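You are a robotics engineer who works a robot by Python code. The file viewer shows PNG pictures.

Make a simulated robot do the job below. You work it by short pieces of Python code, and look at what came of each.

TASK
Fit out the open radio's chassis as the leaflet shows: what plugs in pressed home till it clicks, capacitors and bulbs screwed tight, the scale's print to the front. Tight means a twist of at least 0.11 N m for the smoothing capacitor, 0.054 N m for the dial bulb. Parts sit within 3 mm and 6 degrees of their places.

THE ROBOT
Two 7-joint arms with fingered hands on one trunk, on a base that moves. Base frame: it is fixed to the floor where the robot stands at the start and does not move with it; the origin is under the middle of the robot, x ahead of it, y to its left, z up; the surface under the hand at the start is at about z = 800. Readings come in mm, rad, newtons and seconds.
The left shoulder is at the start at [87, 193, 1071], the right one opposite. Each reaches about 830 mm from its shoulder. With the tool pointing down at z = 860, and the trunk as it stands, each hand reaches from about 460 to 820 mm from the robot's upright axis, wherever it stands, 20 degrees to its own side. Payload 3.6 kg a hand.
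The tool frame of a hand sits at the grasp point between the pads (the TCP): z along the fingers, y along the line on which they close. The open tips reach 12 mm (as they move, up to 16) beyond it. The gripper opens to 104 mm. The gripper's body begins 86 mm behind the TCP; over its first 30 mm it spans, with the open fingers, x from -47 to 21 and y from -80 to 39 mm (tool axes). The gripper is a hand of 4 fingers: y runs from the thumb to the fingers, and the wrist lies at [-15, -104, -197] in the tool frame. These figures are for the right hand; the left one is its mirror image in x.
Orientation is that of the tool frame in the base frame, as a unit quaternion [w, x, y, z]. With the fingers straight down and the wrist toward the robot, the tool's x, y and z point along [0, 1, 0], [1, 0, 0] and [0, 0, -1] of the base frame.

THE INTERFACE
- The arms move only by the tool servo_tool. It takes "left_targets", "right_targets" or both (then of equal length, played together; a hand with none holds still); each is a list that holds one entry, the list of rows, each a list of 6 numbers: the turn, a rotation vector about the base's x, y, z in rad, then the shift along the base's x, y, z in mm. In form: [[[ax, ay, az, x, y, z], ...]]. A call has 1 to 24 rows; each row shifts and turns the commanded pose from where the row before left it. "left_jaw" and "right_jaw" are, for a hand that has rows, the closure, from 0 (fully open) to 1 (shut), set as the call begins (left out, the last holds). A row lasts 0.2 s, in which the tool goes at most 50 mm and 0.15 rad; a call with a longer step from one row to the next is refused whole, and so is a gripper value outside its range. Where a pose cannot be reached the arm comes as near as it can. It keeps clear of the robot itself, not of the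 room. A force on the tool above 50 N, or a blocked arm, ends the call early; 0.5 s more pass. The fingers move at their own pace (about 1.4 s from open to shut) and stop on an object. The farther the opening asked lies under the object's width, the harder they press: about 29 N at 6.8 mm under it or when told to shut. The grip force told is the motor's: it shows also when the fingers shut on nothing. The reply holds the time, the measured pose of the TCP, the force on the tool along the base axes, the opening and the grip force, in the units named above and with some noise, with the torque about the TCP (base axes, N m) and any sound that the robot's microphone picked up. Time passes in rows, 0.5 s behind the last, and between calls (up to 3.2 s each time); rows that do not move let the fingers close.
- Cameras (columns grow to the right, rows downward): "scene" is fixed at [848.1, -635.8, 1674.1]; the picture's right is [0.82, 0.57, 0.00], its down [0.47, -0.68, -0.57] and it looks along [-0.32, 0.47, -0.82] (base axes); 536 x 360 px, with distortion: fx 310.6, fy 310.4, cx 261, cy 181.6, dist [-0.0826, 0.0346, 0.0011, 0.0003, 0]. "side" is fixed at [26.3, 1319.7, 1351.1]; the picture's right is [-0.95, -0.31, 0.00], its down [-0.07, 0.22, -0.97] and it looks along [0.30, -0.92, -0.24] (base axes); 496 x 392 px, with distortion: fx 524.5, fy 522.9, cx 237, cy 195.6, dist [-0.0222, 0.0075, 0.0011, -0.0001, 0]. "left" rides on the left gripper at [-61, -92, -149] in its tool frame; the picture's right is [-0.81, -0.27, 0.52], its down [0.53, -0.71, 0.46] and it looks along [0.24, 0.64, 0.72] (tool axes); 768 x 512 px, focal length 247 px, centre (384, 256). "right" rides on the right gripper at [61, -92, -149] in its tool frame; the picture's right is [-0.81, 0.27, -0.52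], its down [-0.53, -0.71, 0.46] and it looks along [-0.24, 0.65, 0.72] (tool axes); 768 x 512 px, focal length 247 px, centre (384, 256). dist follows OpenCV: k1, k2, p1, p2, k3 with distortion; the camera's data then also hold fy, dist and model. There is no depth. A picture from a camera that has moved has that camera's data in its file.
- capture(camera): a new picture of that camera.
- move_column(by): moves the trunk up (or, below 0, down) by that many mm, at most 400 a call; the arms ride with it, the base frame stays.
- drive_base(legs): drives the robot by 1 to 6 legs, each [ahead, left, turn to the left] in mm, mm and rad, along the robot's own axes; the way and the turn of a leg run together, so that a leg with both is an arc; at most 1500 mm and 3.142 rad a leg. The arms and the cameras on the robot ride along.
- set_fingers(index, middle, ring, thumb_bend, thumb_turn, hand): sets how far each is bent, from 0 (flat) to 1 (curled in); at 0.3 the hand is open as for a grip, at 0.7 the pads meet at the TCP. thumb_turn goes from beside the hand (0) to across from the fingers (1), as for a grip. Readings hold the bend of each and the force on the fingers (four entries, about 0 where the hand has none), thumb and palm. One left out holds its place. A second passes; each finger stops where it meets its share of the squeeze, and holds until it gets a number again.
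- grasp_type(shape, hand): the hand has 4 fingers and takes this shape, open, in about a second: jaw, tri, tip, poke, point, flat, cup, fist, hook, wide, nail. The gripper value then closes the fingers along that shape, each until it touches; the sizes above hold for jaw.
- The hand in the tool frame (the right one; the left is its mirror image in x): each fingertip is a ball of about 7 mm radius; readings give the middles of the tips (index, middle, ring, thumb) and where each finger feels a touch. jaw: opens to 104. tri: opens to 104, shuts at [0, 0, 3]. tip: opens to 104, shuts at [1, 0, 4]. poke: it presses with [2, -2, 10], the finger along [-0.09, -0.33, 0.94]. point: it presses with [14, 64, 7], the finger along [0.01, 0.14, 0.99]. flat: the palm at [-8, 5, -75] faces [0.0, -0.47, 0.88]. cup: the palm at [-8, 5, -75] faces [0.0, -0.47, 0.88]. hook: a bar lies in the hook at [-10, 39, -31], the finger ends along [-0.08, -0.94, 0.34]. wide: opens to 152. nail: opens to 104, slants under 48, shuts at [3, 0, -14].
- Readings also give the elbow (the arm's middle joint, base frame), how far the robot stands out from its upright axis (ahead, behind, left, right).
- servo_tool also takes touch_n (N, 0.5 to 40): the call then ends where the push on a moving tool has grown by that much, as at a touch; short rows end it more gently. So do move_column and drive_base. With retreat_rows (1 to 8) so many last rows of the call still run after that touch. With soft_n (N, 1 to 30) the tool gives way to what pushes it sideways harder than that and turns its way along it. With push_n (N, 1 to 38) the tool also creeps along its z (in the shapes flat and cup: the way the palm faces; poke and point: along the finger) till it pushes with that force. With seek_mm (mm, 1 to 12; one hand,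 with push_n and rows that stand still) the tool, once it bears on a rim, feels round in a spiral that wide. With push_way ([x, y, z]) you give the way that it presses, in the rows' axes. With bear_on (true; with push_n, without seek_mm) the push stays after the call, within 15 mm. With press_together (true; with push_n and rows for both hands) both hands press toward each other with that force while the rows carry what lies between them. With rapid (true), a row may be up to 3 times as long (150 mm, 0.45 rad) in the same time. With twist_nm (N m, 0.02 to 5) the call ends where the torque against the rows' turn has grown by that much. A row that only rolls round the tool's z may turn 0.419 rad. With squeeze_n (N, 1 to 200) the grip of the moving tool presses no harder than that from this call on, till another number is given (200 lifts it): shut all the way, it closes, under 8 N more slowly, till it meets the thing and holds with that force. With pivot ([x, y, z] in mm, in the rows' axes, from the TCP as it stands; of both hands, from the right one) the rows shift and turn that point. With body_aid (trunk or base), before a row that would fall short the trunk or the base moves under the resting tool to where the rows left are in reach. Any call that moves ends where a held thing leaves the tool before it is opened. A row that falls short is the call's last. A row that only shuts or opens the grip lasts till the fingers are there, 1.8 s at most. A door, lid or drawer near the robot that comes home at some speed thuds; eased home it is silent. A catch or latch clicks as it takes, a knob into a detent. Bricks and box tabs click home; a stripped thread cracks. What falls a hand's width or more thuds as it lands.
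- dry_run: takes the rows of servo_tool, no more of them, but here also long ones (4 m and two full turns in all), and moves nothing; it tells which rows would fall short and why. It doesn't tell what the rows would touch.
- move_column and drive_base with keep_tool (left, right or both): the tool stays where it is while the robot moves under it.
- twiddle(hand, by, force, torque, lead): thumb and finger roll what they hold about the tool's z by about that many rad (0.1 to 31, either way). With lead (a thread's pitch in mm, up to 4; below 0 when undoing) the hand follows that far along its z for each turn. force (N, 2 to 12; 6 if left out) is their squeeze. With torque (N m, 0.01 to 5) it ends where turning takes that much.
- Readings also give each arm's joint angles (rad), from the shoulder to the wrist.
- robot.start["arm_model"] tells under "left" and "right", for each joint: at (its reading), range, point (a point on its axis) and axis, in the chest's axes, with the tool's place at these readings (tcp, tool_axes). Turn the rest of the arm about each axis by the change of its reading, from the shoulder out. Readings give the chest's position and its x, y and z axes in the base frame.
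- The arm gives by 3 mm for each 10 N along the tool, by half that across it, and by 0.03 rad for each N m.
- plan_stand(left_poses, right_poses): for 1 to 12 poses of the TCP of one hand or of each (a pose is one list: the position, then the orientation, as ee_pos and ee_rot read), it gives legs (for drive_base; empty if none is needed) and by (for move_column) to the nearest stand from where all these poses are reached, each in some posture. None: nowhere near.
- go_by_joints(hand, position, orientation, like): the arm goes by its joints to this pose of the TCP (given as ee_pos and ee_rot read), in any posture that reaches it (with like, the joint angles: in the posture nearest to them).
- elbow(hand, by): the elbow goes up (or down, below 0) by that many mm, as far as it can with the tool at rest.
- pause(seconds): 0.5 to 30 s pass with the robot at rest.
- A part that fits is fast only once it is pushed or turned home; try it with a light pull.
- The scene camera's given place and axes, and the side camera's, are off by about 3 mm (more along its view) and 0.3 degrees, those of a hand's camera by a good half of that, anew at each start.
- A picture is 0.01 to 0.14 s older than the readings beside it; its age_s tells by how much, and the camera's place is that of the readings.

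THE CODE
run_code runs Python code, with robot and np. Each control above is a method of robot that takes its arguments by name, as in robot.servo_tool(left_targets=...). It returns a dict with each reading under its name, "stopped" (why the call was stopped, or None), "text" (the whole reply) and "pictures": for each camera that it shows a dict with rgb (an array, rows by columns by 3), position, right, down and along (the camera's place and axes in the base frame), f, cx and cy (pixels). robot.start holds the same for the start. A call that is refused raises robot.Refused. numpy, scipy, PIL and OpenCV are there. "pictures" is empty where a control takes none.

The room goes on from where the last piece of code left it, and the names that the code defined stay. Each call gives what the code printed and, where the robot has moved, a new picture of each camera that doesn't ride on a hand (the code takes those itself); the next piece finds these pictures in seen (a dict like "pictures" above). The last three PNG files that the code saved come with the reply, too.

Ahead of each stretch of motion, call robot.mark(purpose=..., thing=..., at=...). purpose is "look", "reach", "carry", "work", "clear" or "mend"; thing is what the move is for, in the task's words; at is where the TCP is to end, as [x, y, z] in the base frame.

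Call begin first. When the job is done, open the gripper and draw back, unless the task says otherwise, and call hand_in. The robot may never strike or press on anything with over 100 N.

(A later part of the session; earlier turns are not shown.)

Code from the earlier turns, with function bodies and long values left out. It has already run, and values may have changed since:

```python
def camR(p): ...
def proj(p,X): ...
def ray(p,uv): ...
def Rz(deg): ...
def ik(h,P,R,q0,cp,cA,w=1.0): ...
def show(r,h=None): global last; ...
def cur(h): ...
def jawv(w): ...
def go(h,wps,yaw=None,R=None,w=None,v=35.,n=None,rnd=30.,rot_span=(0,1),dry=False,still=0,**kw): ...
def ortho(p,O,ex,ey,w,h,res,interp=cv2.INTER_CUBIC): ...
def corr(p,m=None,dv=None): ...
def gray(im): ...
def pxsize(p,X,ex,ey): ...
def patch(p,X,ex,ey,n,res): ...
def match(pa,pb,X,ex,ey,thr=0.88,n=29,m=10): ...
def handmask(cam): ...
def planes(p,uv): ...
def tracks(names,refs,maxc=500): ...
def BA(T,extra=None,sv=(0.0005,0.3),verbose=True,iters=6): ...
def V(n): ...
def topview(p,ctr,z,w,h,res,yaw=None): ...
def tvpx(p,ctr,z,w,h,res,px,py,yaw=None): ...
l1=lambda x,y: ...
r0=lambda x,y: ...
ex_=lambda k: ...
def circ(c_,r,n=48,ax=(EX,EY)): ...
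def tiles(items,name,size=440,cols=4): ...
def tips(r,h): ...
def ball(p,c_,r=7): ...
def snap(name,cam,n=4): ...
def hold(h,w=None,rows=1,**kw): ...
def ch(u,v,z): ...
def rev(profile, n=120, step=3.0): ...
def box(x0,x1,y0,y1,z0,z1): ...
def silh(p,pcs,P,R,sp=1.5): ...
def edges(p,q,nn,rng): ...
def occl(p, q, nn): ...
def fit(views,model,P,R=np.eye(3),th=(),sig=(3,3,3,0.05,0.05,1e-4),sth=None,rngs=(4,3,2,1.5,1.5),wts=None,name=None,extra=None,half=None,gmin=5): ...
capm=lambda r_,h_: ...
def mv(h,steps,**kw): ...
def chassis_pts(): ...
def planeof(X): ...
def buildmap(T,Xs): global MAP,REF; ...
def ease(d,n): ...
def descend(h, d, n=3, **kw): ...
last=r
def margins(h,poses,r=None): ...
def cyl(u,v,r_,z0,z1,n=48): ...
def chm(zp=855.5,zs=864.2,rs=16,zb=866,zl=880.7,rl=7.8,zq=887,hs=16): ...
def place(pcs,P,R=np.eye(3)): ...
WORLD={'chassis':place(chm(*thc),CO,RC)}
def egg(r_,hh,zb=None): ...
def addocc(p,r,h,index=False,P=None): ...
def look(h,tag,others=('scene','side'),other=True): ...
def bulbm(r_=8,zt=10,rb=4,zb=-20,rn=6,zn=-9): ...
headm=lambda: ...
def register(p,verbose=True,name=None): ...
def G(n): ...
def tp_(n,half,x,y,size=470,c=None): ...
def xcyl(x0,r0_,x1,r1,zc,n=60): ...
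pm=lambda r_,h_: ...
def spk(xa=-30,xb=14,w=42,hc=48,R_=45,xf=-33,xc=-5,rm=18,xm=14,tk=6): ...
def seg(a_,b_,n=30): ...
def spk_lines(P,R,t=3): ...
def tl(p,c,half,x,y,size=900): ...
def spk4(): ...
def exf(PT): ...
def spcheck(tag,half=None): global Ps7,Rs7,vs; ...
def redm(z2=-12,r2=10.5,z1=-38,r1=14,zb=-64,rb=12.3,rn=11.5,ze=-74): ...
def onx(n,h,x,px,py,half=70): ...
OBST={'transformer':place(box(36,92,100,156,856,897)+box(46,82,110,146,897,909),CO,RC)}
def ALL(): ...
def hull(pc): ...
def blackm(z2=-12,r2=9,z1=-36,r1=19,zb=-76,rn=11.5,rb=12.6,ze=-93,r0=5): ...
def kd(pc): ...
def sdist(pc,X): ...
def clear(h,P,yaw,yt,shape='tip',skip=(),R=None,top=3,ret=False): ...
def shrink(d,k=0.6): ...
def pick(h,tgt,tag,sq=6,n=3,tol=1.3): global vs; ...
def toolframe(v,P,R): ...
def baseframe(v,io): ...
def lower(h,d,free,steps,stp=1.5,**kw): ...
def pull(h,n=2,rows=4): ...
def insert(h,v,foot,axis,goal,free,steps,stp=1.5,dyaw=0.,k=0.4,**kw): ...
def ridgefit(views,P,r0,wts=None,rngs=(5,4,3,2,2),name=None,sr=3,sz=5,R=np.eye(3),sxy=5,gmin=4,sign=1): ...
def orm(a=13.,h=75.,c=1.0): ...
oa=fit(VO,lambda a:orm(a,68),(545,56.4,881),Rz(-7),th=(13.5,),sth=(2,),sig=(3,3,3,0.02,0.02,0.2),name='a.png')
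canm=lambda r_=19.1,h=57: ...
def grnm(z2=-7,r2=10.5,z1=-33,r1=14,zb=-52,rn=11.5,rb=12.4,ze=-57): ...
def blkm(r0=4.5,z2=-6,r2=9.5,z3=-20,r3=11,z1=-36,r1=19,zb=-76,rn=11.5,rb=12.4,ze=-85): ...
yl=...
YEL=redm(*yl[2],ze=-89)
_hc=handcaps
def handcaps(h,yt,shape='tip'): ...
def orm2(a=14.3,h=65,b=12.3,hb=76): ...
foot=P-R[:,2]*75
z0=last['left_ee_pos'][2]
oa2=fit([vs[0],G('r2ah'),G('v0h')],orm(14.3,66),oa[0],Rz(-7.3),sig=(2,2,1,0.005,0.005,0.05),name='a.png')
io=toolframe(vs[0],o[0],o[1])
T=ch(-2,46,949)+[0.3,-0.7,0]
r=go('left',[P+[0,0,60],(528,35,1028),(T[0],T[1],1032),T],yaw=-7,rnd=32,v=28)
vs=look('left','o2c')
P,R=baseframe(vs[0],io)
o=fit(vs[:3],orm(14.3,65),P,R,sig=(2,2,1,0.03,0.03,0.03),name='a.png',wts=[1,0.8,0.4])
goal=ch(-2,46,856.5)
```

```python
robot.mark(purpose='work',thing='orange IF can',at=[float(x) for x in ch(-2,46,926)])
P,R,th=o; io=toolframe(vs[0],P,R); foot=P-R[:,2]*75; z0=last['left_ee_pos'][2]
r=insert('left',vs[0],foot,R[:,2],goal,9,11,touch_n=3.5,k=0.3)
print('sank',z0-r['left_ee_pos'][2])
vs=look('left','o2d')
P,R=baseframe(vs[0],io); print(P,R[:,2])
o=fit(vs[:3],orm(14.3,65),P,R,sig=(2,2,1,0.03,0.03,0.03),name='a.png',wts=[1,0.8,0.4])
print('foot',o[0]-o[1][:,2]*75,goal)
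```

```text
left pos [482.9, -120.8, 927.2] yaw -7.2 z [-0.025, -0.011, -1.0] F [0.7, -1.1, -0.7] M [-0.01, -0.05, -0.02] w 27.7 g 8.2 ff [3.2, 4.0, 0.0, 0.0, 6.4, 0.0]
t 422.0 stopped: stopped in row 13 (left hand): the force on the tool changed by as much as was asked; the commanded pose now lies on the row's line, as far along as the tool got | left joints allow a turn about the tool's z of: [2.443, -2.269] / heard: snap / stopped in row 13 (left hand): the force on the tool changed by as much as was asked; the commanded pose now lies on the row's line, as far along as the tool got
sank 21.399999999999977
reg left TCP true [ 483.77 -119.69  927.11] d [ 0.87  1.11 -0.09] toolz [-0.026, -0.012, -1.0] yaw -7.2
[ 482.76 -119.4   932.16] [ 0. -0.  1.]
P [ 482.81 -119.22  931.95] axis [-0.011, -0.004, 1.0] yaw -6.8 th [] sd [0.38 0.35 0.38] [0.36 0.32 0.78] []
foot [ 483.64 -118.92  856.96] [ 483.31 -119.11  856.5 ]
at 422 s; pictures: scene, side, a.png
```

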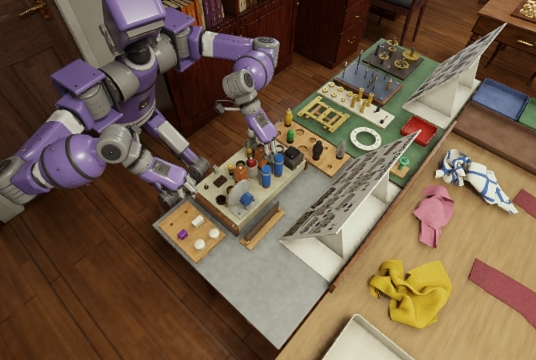

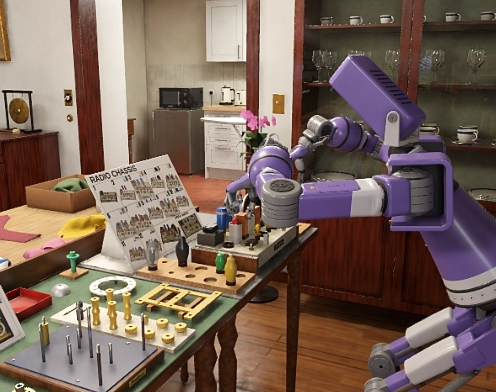

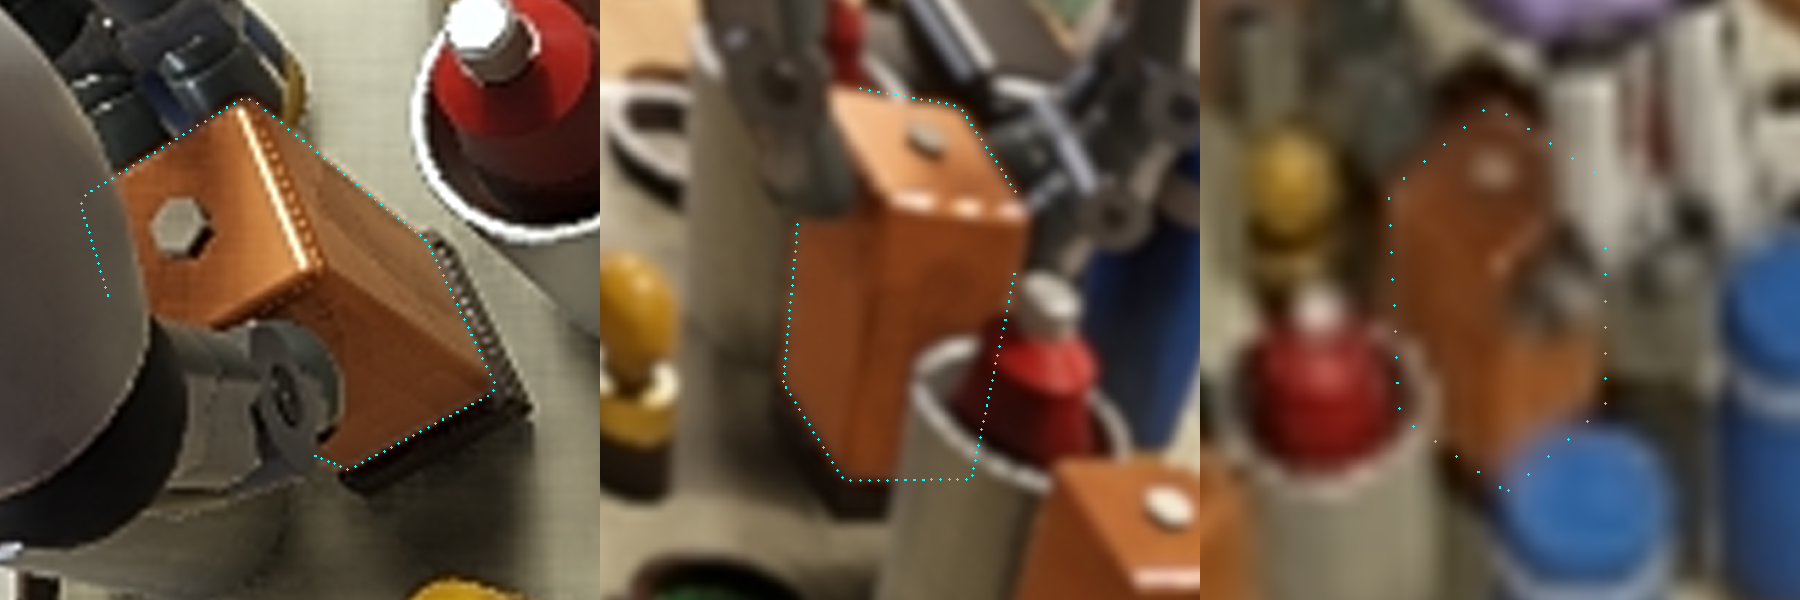

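```python
z0=last['left_ee_pos'][2]; r=pull('left')
WORLD['orL']=place(orm(14.3,66),ch(-2,46,931.7),Rz(-7))
print('yellow place')
for yaw in(-7,-20,-35,-50,-65): clear('left',ch(-2,-92,930),yaw,24,'tip')
OBST['yelP']=place(YEL,ch(-2,-92,945))
print('black place')
for yaw in(-7,-20,-35,-50,-65): clear('left',ch(-2,-138,943),yaw,23,'tip')
print('clear place')
for yaw in(-7,-20,-35): clear('left',ch(-2,138,943),yaw,23,'tip')
del OBST['yelP']
print('green place')
for yaw in(20,-7,-20,-35,-50,-65,-80,-97): clear('left',ch(-52,0,906),yaw,25,'tip')
margins('left',[(434,131,880,-30),(604,49,892,-20),(671,102,892,-20),(671,102,892,-35)]+[tuple(ch(-2,v,z).round())+(-40,) for v in (-92,-138) for z in (1045,935)])
```

```text
left pos [482.1, -120.7, 928.0] yaw -7.2 z [-0.026, -0.01, -1.0] F [-0.1, -1.1, -3.9] M [0.0, -0.04, -0.04] w 26.1 g 8.1 ff [2.7, 3.1, 0.0, 0.0, 5.9, 0.0]
t 423.0 stopped: None | left joints allow a turn about the tool's z of: [2.443, -2.269]
rose 0.8 mm, force z -3.9
yellow place
  yaw -7 yt 24 [(-2.1, 'spk', 'index'), (23.2, 'orR', 'ring'), (47.8, 'bulb2', 'thumb')]
  yaw -20 yt 24 [(-0.9, 'spk', 'index'), (20.5, 'orR', 'thumb'), (44.1, 'bulb2', 'thumb')]
  yaw -35 yt 24 [(3.1, 'spk', 'middle'), (13.6, 'orR', 'thumb'), (41.0, 'bulb2', 'thumb')]
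  yaw -50 yt 24 [(1.7, 'spk', 'ring'), (6.6, 'orR', 'thumb'), (39.8, 'bulb2', 'thumb')]
  yaw -65 yt 24 [(0.6, 'orR', 'thumb'), (1.5, 'spk', 'ring'), (40.8, 'bulb2', 'thumb')]
black place
  yaw -7 yt 23 [(8.2, 'spk', 'index'), (26.7, 'yelP', 'ring'), (58.7, 'orR', 'ring')]
  yaw -20 yt 23 [(11.9, 'spk', 'index'), (27.9, 'yelP', 'ring'), (60.2, 'orR', 'ring')]
  yaw -35 yt 23 [(17.1, 'spk', 'ring'), (24.0, 'yelP', 'thumb'), (59.5, 'orR', 'thumb')]
  yaw -50 yt 23 [(18.3, 'yelP', 'thumb'), (20.3, 'spk', 'ring'), (53.0, 'orR', 'thumb')]
  yaw -65 yt 23 [(13.0, 'yelP', 'thumb'), (23.3, 'spk', 'ring'), (47.5, 'orR', 'thumb')]
clear place
  yaw -7 yt 23 [(32.1, 'transformer', 'index'), (34.3, 'can1', 'index'), (35.8, 'red1', 'thumb')]
  yaw -20 yt 23 [(30.6, 'can1', 'index'), (31.3, 'red1', 'index'), (32.4, 'transformer', 'index')]
  yaw -35 yt 23 [(25.8, 'red1', 'index'), (26.5, 'can1', 'index'), (33.8, 'transformer', 'index')]
green place
  yaw 20 yt 25 [(-1.2, 'can2', 'index'), (2.9, 'red2', 'index'), (7.1, 'orL', 'middle')]
  yaw -7 yt 25 [(-7.8, 'can2', 'index'), (-5.3, 'red2', 'index'), (2.6, 'orL', 'ring')]
  yaw -20 yt 25 [(-6.4, 'can2', 'index'), (-1.1, 'red2', 'index'), (4.8, 'orL', 'ring')]
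  yaw -35 yt 25 [(-0.7, 'can2', 'index'), (0.2, 'red2', 'ring'), (2.6, 'orR', 'index')]
  yaw -50 yt 25 [(-4.0, 'red2', 'ring'), (1.6, 'orR', 'index'), (7.7, 'can2', 'index')]
  yaw -65 yt 25 [(0.3, 'red2', 'ring'), (7.1, 'orR', 'middle'), (12.1, 'bulb1', 'thumb')]
  yaw -80 yt 25 [(4.7, 'orR', 'ring'), (6.1, 'red2', 'ring'), (7.0, 'bulb1', 'thumb')]
  yaw -97 yt 25 [(3.0, 'orR', 'ring'), (4.4, 'bulb1', 'thumb'), (4.4, 'bulb2', 'index')]
(434, 131, 880, -30) err 0 margin 0.51 [ 1.41  1.27 -0.65  2.    1.39 -1.17  0.1 ]
(604, 49, 892, -20) err 0 margin 0.74 [ 1.86  0.68 -0.97  1.36  1.11 -1.26  0.2 ]
(671, 102, 892, -20) err 0 margin 0.74 [ 1.98  0.49 -0.91  0.77  1.15 -1.19 -0.21]
(671, 102, 892, -35) err 0 margin 0.41 [ 2.07  0.39 -0.88  0.44  1.33 -1.23 -0.68]
(np.float64(467.0), np.float64(-256.0), np.float64(1045.0), -40) err 0 margin 0.52 [ 2.45  0.23 -1.37  1.51  1.45 -1.32  0.65]
(np.float64(467.0), np.float64(-256.0), np.float64(935.0), -40) err 0 margin 0.68 [ 2.24  0.27 -1.46  1.66  1.22 -1.21  0.75]
(np.float64(461.0), np.float64(-302.0), np.float64(1045.0), -40) err 0 margin 0.48 [ 2.39  0.08 -1.29  1.41  1.35 -1.39  0.67]
(np.float64(461.0), np.float64(-302.0), np.float64(935.0), -40) err 0 margin 0.54 [ 2.27  0.14 -1.49  1.56  1.22 -1.19  0.8 ]
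at 423 s; pictures: scene, side
```

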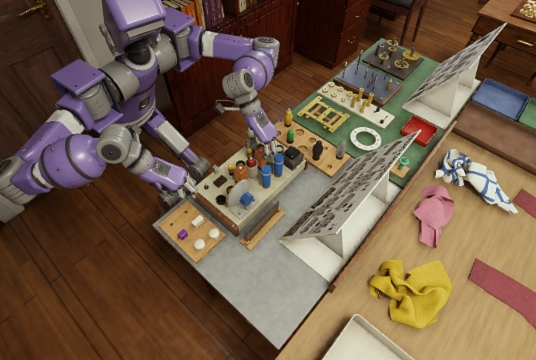

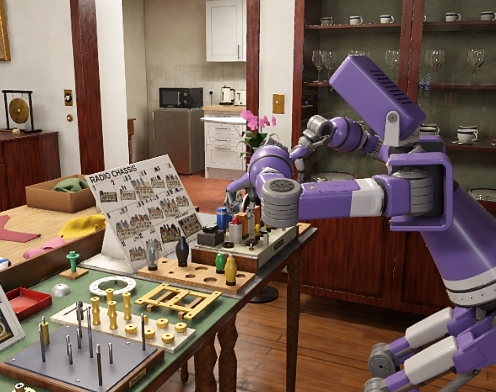

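```python
robot.mark(purpose='clear',thing='orange IF can',at=[483,-120,975])
r=hold('left',w=35)
robot.mark(purpose='reach',thing='yellow valve',at=[434,131.4,881])
P,_=cur('left')
r=go('left',[P+[0,0,52],(440,100,975),(433,130,945)],yaw=-30,rnd=28,v=32,rot_span=(0.2,1))
r=robot.grasp_type(shape='tip',hand='left'); show(r,'left')
P,_=cur('left')
r=go('left',[(433,130,908)],yaw=-30,w=34,n=6,squeeze_n=6)
vs=look('left','y1a',others=('scene',),other=False)
YELv=redm(*yl[2],ze=-81)
y2=fit([vs[0],G('o0h'),G('r2ah')],YELv,yl[0],sig=(2,2,1,0.01,0.01,1e-4),name='a.png',wts=[1,0.7,0.5])
print(y2[0]-vs[0]['tcp'], r['left_fingertips'])
for yaw in(-32,-37,-42): clear('left',ch(-2,-92,932),yaw,21,'tip')
```

```text
left pos [482.5, -119.8, 930.1] yaw -7.2 z [-0.029, -0.01, -1.0] F [-1.0, -0.5, 0.0] M [-0.05, -0.02, 0.03] w 33.7 g 0.0 ff [0.1, 1.2, 0.0, 0.0, 0.0, 0.1]
t 424.2 stopped: None | left joints allow a turn about the tool's z of: [2.443, -2.269]
left pos [433.5, 129.9, 944.3] yaw -30.0 z [0.002, 0.001, -1.0] F [0.5, -0.8, 0.1] M [-0.02, -0.03, -0.01] w 34.4 g 0.1 ff [0.0, 0.0, 0.0, 0.0, 0.0, 0.0]
t 427.3 stopped: None | left joints allow a turn about the tool's z of: [2.967, -2.967]
left pos [433.5, 129.6, 944.3] yaw -29.9 z [0.002, 0.001, -1.0] F [-0.5, -0.1, -0.4] M [0.02, 0.01, 0.06] w 96.7 g 0.1 ff [0.0, 0.0, 0.1, 0.0, 0.0, 0.0]
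t 428.2 stopped: None | 
left pos [433.0, 130.5, 908.5] yaw -29.9 z [0.002, 0.001, -1.0] F [-0.1, 0.0, -0.2] M [0.0, 0.02, -0.03] w 35.1 g 0.1 ff [0.0, 0.0, 0.0, 0.0, 0.0, 0.0]
t 429.9 stopped: None | left joints allow a turn about the tool's z of: [2.967, -2.793]
reg left TCP true [434.38 130.97 908.  ] d [ 1.38  0.47 -0.5 ] toolz [0.002, -0.001, -1.0] yaw -30.1
P [434.   131.08 894.09] axis [0.018, 0.005, 1.0] yaw -0.0 th [] sd [0.25 0.17 0.35] [0.25 0.24 0.01] []
[ -0.38   0.11 -13.91] [[-0.1, 20.4, 3.4], [9.1, -4.1, -48.6], [24.9, -6.7, -56.3], [-0.4, -26.4, 3.0]]
  yaw -32 yt 21 [(4.1, 'spk', 'middle'), (15.3, 'orR', 'thumb'), (44.8, 'bulb2', 'thumb')]
  yaw -37 yt 21 [(4.2, 'spk', 'middle'), (13.2, 'orR', 'thumb'), (44.2, 'bulb2', 'thumb')]
  yaw -42 yt 21 [(4.6, 'spk', 'middle'), (11.2, 'orR', 'thumb'), (43.7, 'bulb2', 'thumb')]
at 430 s; pictures: scene, side, a.png
```

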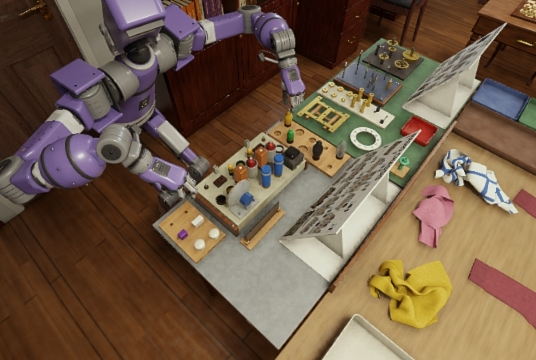

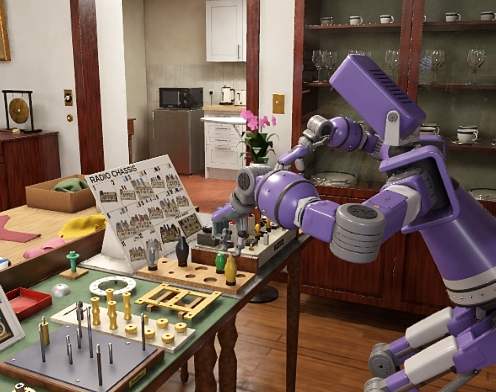

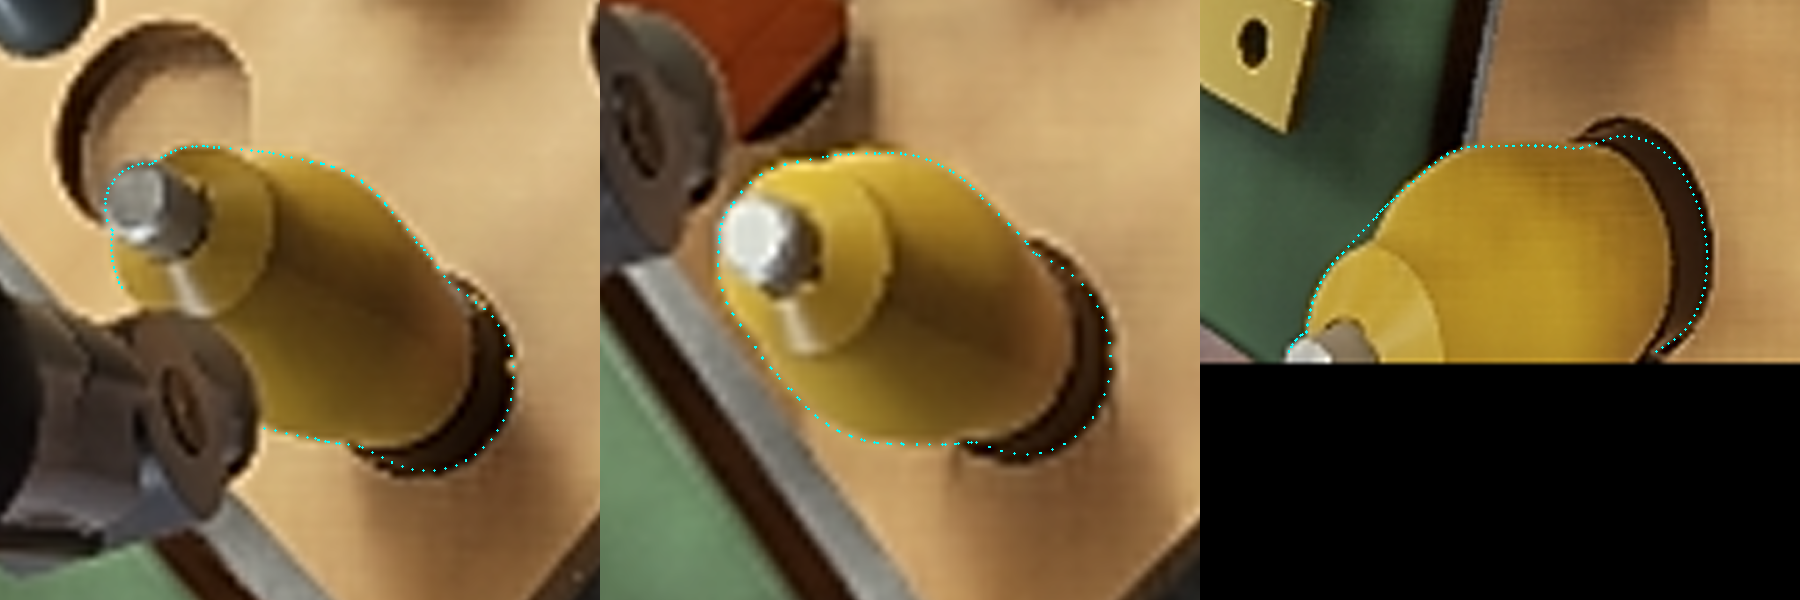

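```python
def capsil(p,h,P,R,yt,shape,names):
    pts,rad,nm=_hc(h,yt,shape); X=P+pts@R.T; out=[]
    sel=[i for i,n in enumerate(nm) if n in names]
    for i in sel:
        B=ball(p,X[i],rad[i]); q=proj(p,B); keep=np.ones(len(B),bool)
        for j in sel:
            if j!=i and nm[j]==nm[i]:
                d=B-p['position']; d/=np.linalg.norm(d,axis=1)[:,None]; c=X[j]-p['position']
                keep&=np.linalg.norm(c-(d@c)[:,None]*d,axis=1)>rad[j]-0.05
        out.append(B[keep])
    return np.vstack(out)
it=[]
for tag,h,o_,yt,sh in(('o2d','left','o',20.5,'tri'),('o1c','left','o',20,'tri'),('k2d','right','o',22,'tri'),('r2d','left','o',17.5,'tip')):
    ph=G(tag+'h'); po=G(tag+o_); c=ph['tcp']+ph['Rt']@np.array([0,10,-25.])
    it.append((po,c,70*po['f']/((c-po['position'])@camR(po)[2]),capsil(po,h,ph['tcp'],ph['Rt'],yt,sh,('index','thumb'))))
tiles(it,'a.png',800,2)
```

```text
at 430 s; pictures: a.png
```

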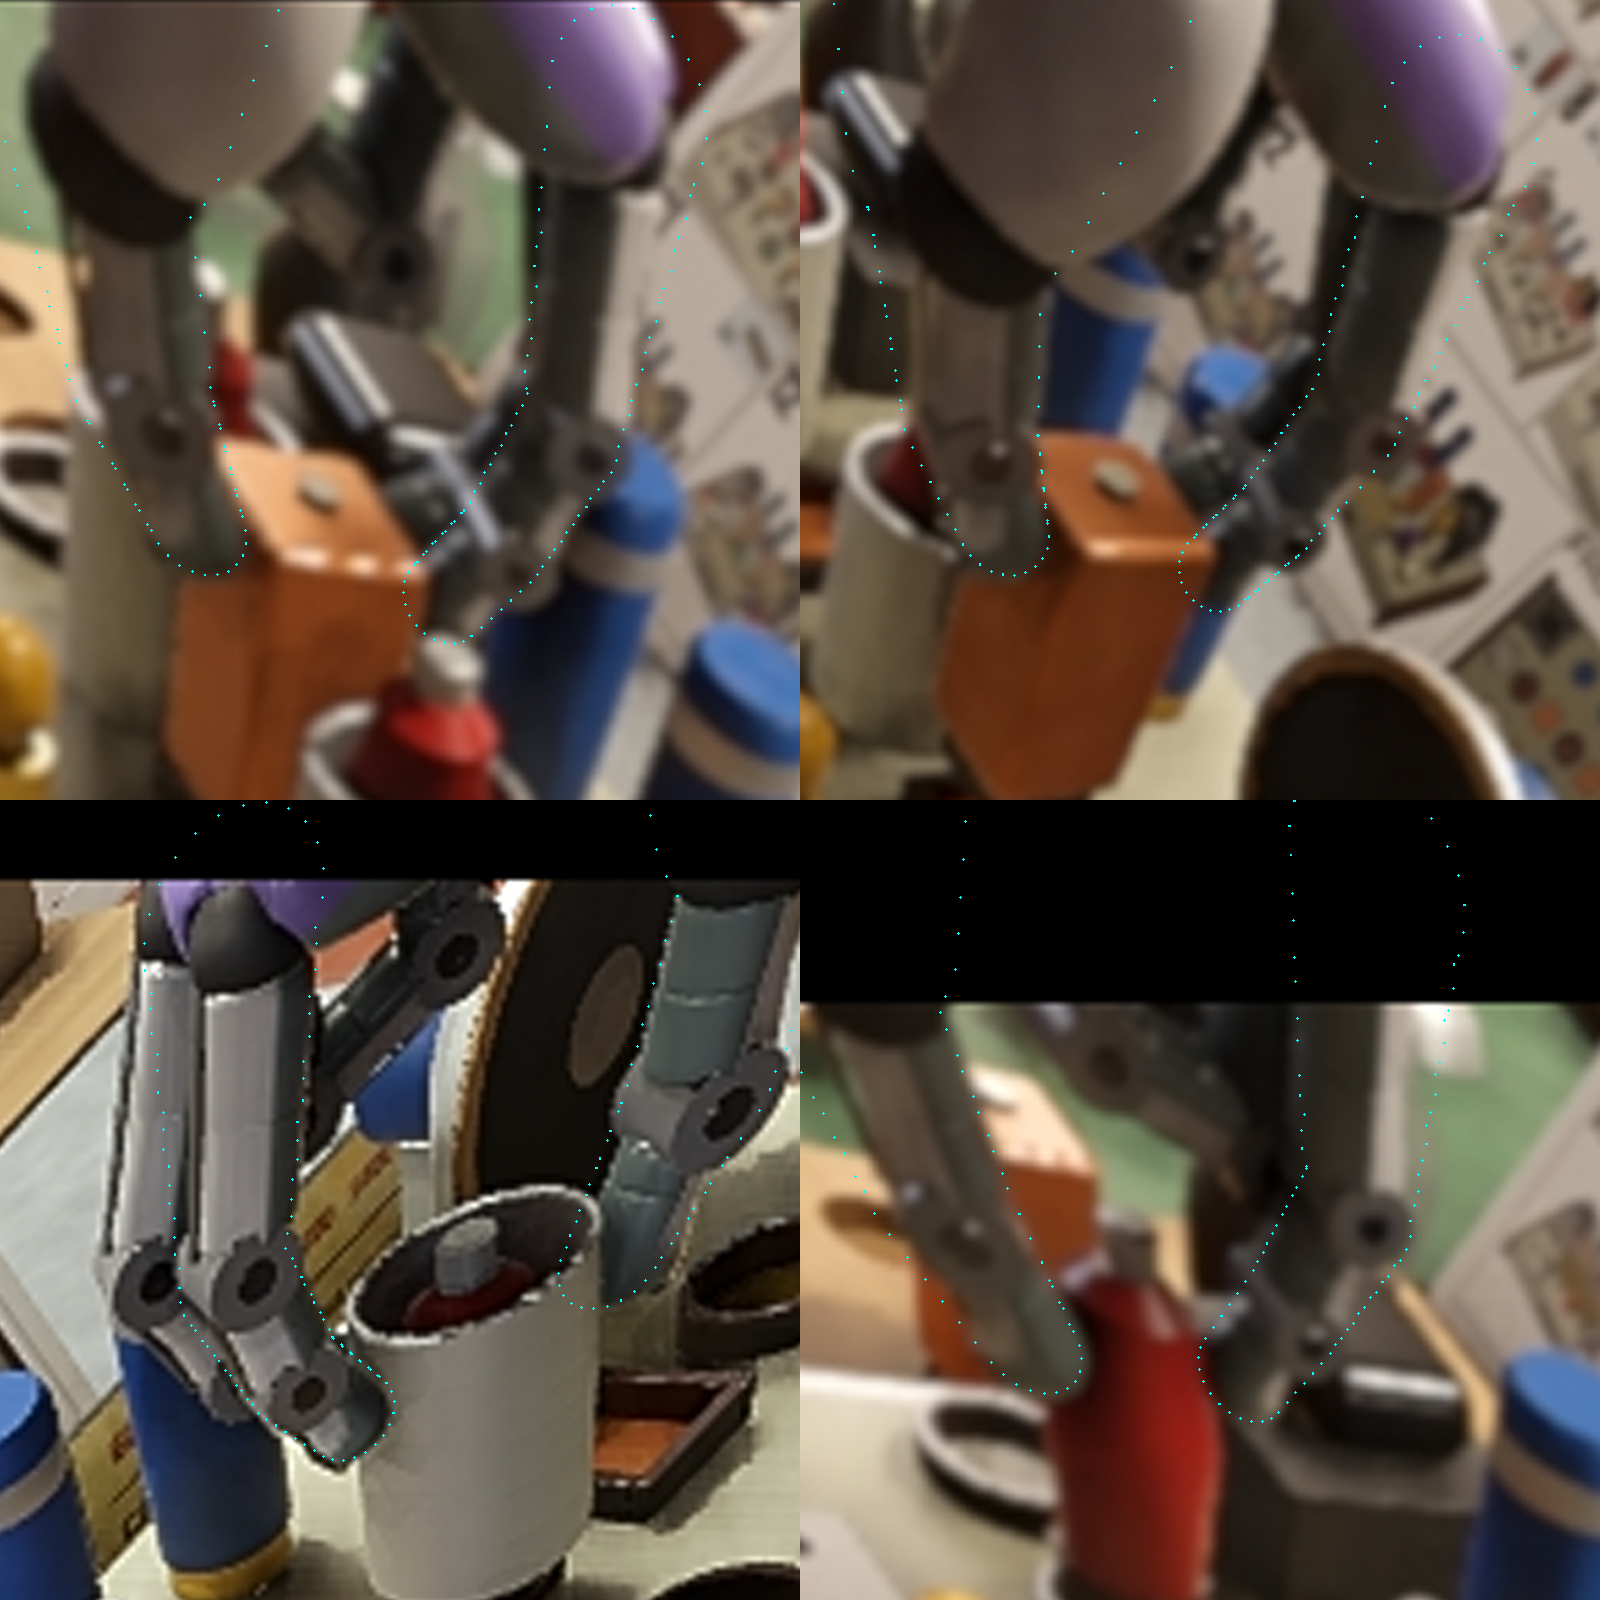

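```python
def jt(k,tag,px,xs):
    po,c,half,_=it[k]; ph=G(tag+'h'); uv=tl(po,c,half,px[0],px[1],800); d=ph['Rt'].T@ray(po,uv); o=ph['Rt'].T@(po['position']-ph['tcp'])
    return o+d*(xs-o[0])/d[0]
print('k2d',G('k2dh')['read']['right_fingertips'])
for n,px,xs in(('PIP',(255,482),15.5),('DIP',(308,592),15.5),('mPIP',(155,480),-2),('thumb',(730,300),8),('ringj',(460,150),-18)): print(n,jt(2,'k2d',px,xs))
print('o2d',G('o2dh')['read']['left_fingertips'])
for n,px,xs in(('PIP',(588,460),-16),('DIP',(512,577),-16),('thumb',(165,435),-8),('ringj',(398,265),18)): print(n,jt(0,'o2d',px,xs))
print('r2d',G('r2dh')['read']['left_fingertips'])
for n,px,xs in(('PIP',(575,428),-7),('DIP',(513,538),-7),('thumb',(160,450),-8),('midj',(310,268),3)): print(n,jt(3,'r2d',px,xs))
it2=[]
for tag,o_ in(('k2d','o'),('k1c','o'),('k1d','o'),('b2d','o'),('r2c','o'),('r1d','o')):
    ph=G(tag+'h'); po=G(tag+o_); c=ph['tcp']+ph['Rt']@np.array([0,10,-35.])
    it2.append((po,c,75*po['f']/((c-po['position'])@camR(po)[2]),None))
tiles(it2,'a.png',600,3)
```

```text
k2d [[8.4, 21.2, 3.7], [-9.1, 21.7, 4.9], [-24.9, -3.7, -66.1], [0.2, -26.2, 3.1]]
PIP [ 15.5   36.14 -32.26]
DIP [15.5  29.94 -8.81]
mPIP [ -2.    48.8  -32.41]
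thumb [  8.   -34.2  -18.06]
ringj [-18.    -4.84 -48.82]
o2d [[-9.4, 20.5, 4.0], [9.5, 19.7, 3.4], [24.9, -3.8, -65.9], [-0.3, -21.3, 2.3]]
PIP [-16.    36.21 -31.32]
DIP [-16.    27.85  -7.4 ]
thumb [ -8.   -31.02 -15.61]
ringj [ 18.    16.06 -36.95]
r2d [[-0.2, 15.5, 4.2], [8.0, -1.5, -58.1], [24.5, -5.0, -64.2], [-0.1, -17.3, 3.2]]
PIP [ -7.    35.94 -30.35]
DIP [-7.   26.25 -9.45]
thumb [ -8.   -28.98 -14.92]
midj [  3.    -1.94 -39.91]
at 430 s; pictures: a.png
```

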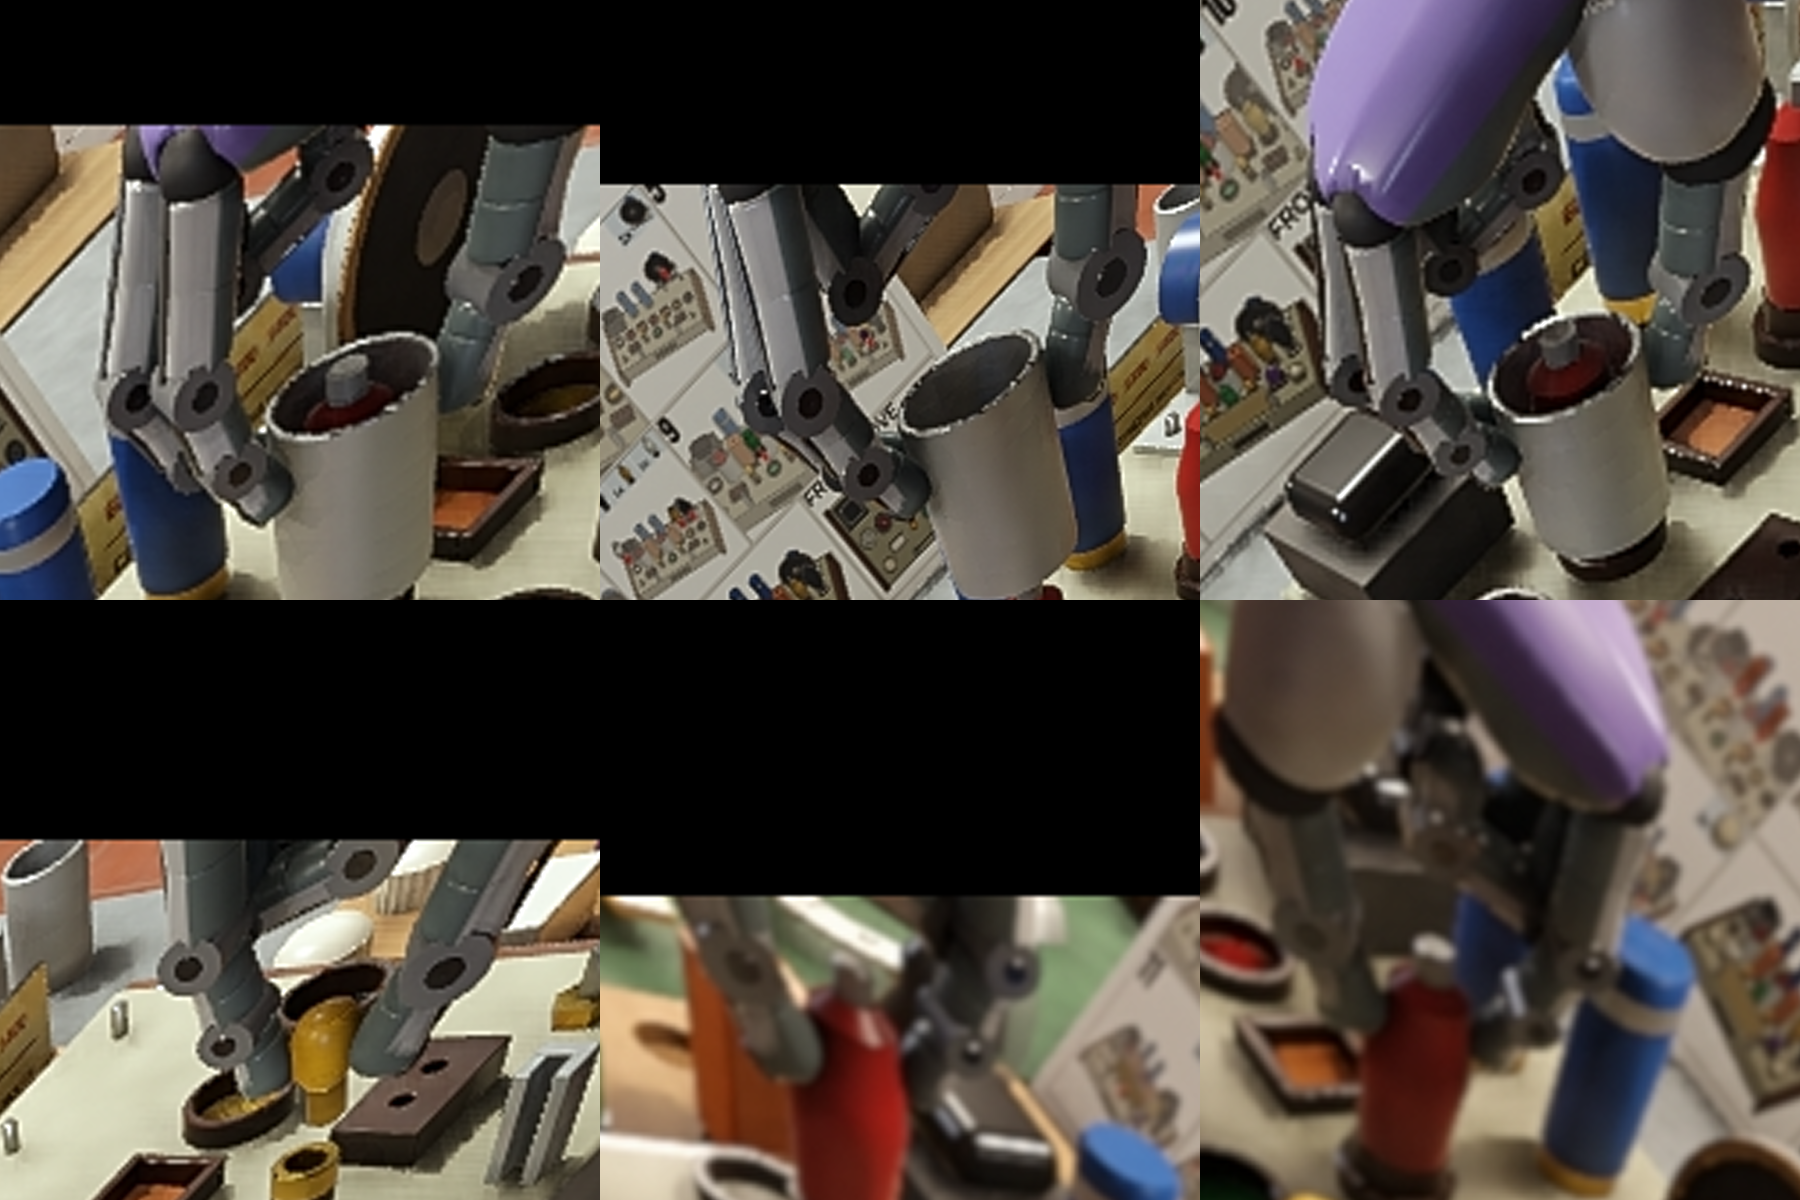

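```python
def handcaps(h,yt,shape='tip'):
    pts,rad,nm=_hc(h,yt,shape); pts=pts.copy()
    rad=rad+np.array([3. if (n=='ring' and shape!='jaw') or (n=='middle' and shape=='tip') else 0 for n in nm])
    for i,n in enumerate(nm):
        if shape!='tip' and (n=='middle' or (n=='ring' and shape=='jaw')): pts[i,1]+=np.interp(-pts[i,2],[-4,9,31,80],[0,5,11,3])
        if shape=='tip' and n=='index': pts[i,1]+=np.interp(-pts[i,2],[-4,9,31,80],[0,0.5,2,0])
    return pts,rad,nm
r=pick('left',(433.9,131.0,881.0),'y1b',sq=6)
o=fit([vs[0]],YELv,y2[0],y2[1],sig=(1.5,1.5,0.3,0.03,0.03,1e-4),name='a.png')
io=toolframe(vs[0],o[0],o[1]); print(io[0])
```

```text
left pos [432.9, 131.0, 880.0] yaw -29.9 z [0.002, 0.001, -1.0] F [0.4, -0.1, 0.5] M [-0.02, -0.03, 0.03] w 33.9 g 0.1 ff [0.0, 0.1, 0.1, 0.0, 0.0, 0.1]
t 431.0 stopped: None | left joints allow a turn about the tool's z of: [2.967, -2.793]
reg left TCP true [434.37 131.08 880.68] d [1.47 0.08 0.68] toolz [0.002, -0.001, -1.0] yaw -30.1
left over [-0.47 -0.08  0.32]
left pos [432.8, 130.8, 880.2] yaw -29.9 z [0.004, 0.0, -1.0] F [0.6, -0.2, 0.1] M [-0.04, -0.04, -0.02] w 20.6 g 5.8 ff [4.7, 0.0, 0.0, 0.0, 4.1, 0.1]
t 432.5 stopped: None | left joints allow a turn about the tool's z of: [2.967, -2.793]
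[[-0.6, 16.8, 4.0], [9.4, -4.5, -52.1], [24.8, -6.3, -59.6], [0.1, -16.5, 3.3]]
reg left TCP true [434.36 130.98 880.71] d [1.56 0.18 0.51] toolz [0.002, -0.001, -1.0] yaw -30.1
P [436.79 130.68 894.22] axis [0.057, 0.005, 0.998] yaw -0.0 th [] sd [0.42 0.2  0.29] [0.28 0.37 0.01] []
[  0.96   2.29 -13.5 ]
at 432 s; pictures: scene, side, a.png
```

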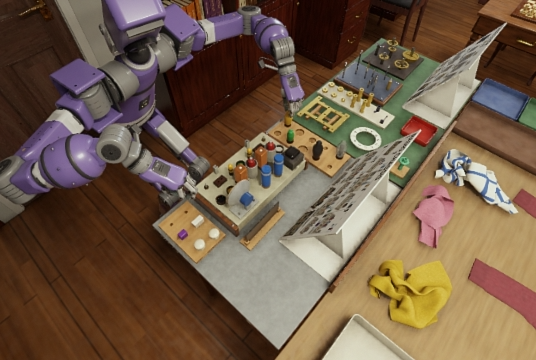

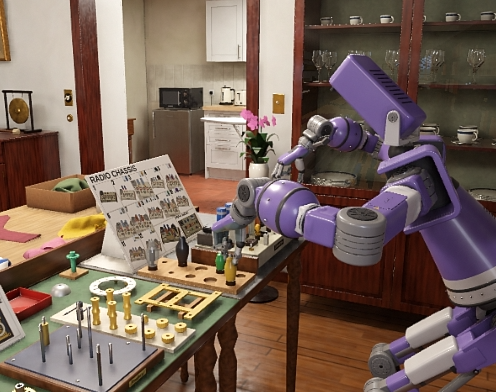

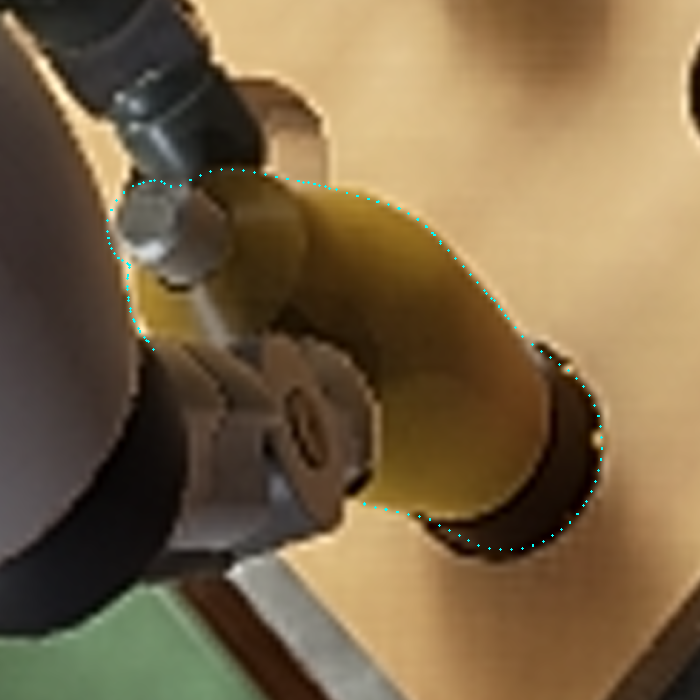

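```python
del OBST['yel']
robot.mark(purpose='carry',thing='yellow valve',at=[float(x) for x in ch(-2,-92,932)])
P,_=cur('left'); T=ch(-2,-92,954)+[-1,-0.7,0]
r=go('left',[P+[0,0,60],(438,70,1030),(T[0],T[1],1034),T],yaw=-37,rnd=35,v=30)
vs=look('left','y1c')
P,R=baseframe(vs[0],io); print(P,R[:,2])
o=fit(vs[:3],lambda ze:redm(*yl[2],ze=ze),P,R,th=(-89,),sth=(2,),sig=(2,2,1,0.06,0.06,1e-4),name='a.png',wts=[1,0.8,0.4])
goal=ch(-2,-92,856.5); print('foot',o[0]+o[1][:,2]*o[2][0],goal)
```

```text
left pos [464.9, -259.0, 953.7] yaw -37.1 z [0.003, -0.005, -1.0] F [0.7, -0.3, -0.6] M [-0.01, 0.01, 0.0] w 17.4 g 5.8 ff [4.9, 0.1, 0.0, 0.1, 4.9, 0.1]
t 437.8 stopped: None | left joints allow a turn about the tool's z of: [1.745, -1.745]
reg left TCP true [ 466.7  -257.7   953.23] d [ 1.8   1.3  -0.47] toolz [0.0, -0.006, -1.0] yaw -37.1
[ 469.1  -258.24  966.74] [0.06 0.   1.  ]
P [ 468.09 -258.87  965.56] axis [0.048, 0.004, 0.999] yaw -7.0 th [-87.86] sd [0.53 0.16 0.49] [0.23 0.6  0.01] [1.21]
foot [ 463.86 -259.26  877.8 ] [ 466.57 -256.09  856.5 ]
at 438 s; pictures: scene, side, a.png
```

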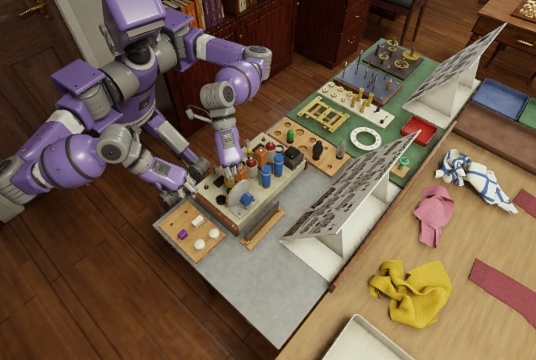

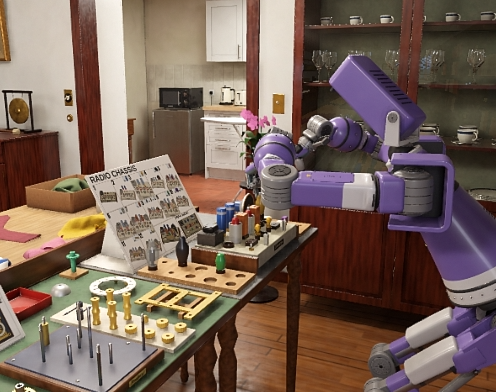

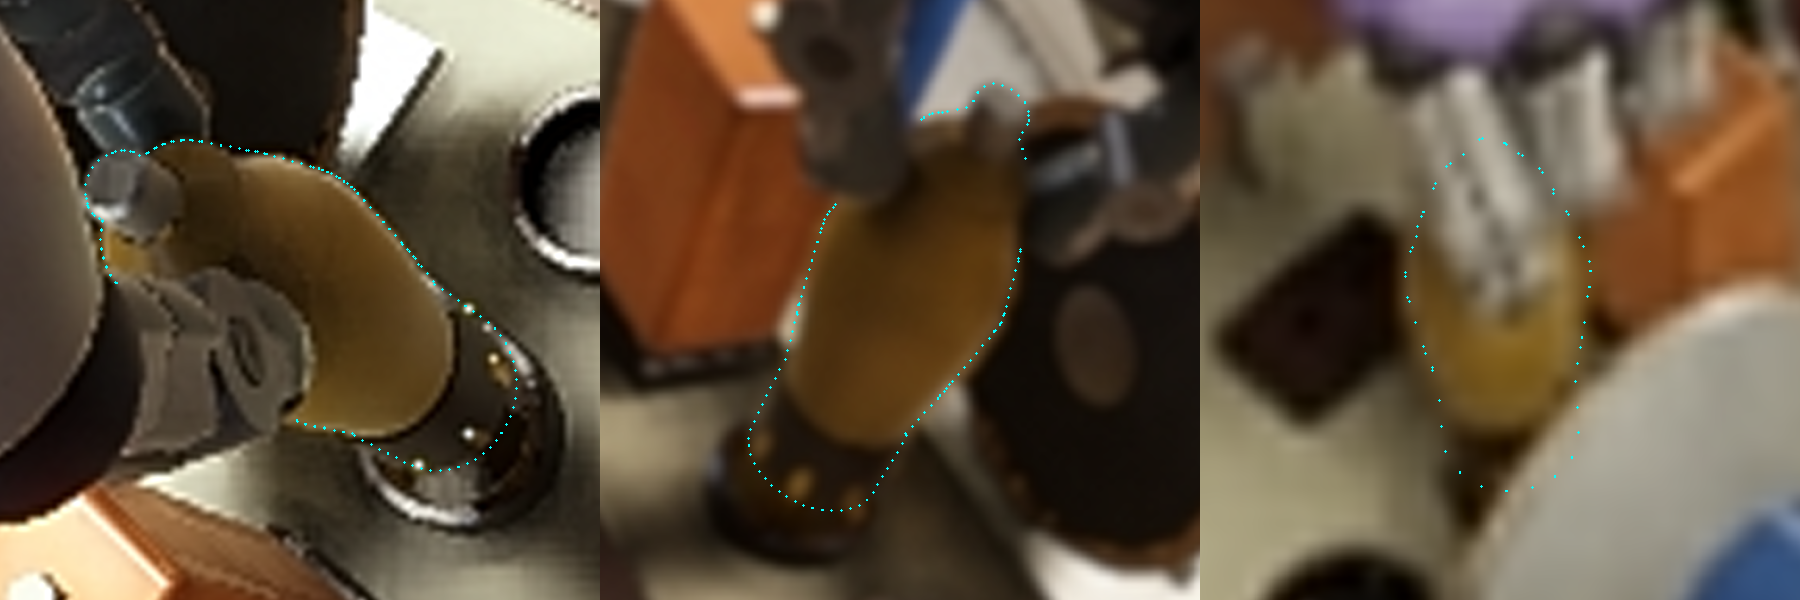

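```python
robot.mark(purpose='work',thing='yellow valve',at=[float(x) for x in ch(-2,-92,932)])
P,R,th=o; io=toolframe(vs[0],P,R); foot=P-R[:,2]*88
r=insert('left',vs[0],foot,R[:,2],goal,8,0,touch_n=3,k=0.3)
vs=look('left','y1d')
P,R=baseframe(vs[0],io); print(P,R[:,2],P-R[:,2]*88)
o=fit(vs[:3],redm(*yl[2],ze=-88),P,R,sig=(2,2,1,0.04,0.04,1e-4),name='a.png',wts=[1,0.8,0.3])
print('foot',o[0]-o[1][:,2]*88,goal)
```

```text
left pos [465.1, -255.2, 946.0] yaw -37.3 z [0.036, 0.004, -0.999] F [-0.3, 0.1, -0.2] M [0.01, 0.01, -0.01] w 17.2 g 5.5 ff [4.9, 0.0, 0.0, 0.0, 4.9, 0.0]
t 438.9 stopped: None | left joints allow a turn about the tool's z of: [1.92, -1.92]
reg left TCP true [ 466.2  -254.75  944.84] d [ 1.1   0.45 -1.16] toolz [0.037, 0.004, -0.999] yaw -37.3
[ 467.13 -256.05  957.2 ] [ 0.01 -0.01  1.  ] [ 466.12 -255.52  869.21]
P [ 467.93 -255.94  957.06] axis [0.043, -0.011, 0.999] yaw -7.2 th [] sd [0.53 0.17 0.47] [0.23 0.61 0.01] []
foot [ 464.13 -254.95  869.15] [ 466.57 -256.09  856.5 ]
at 439 s; pictures: scene, side, a.png
```

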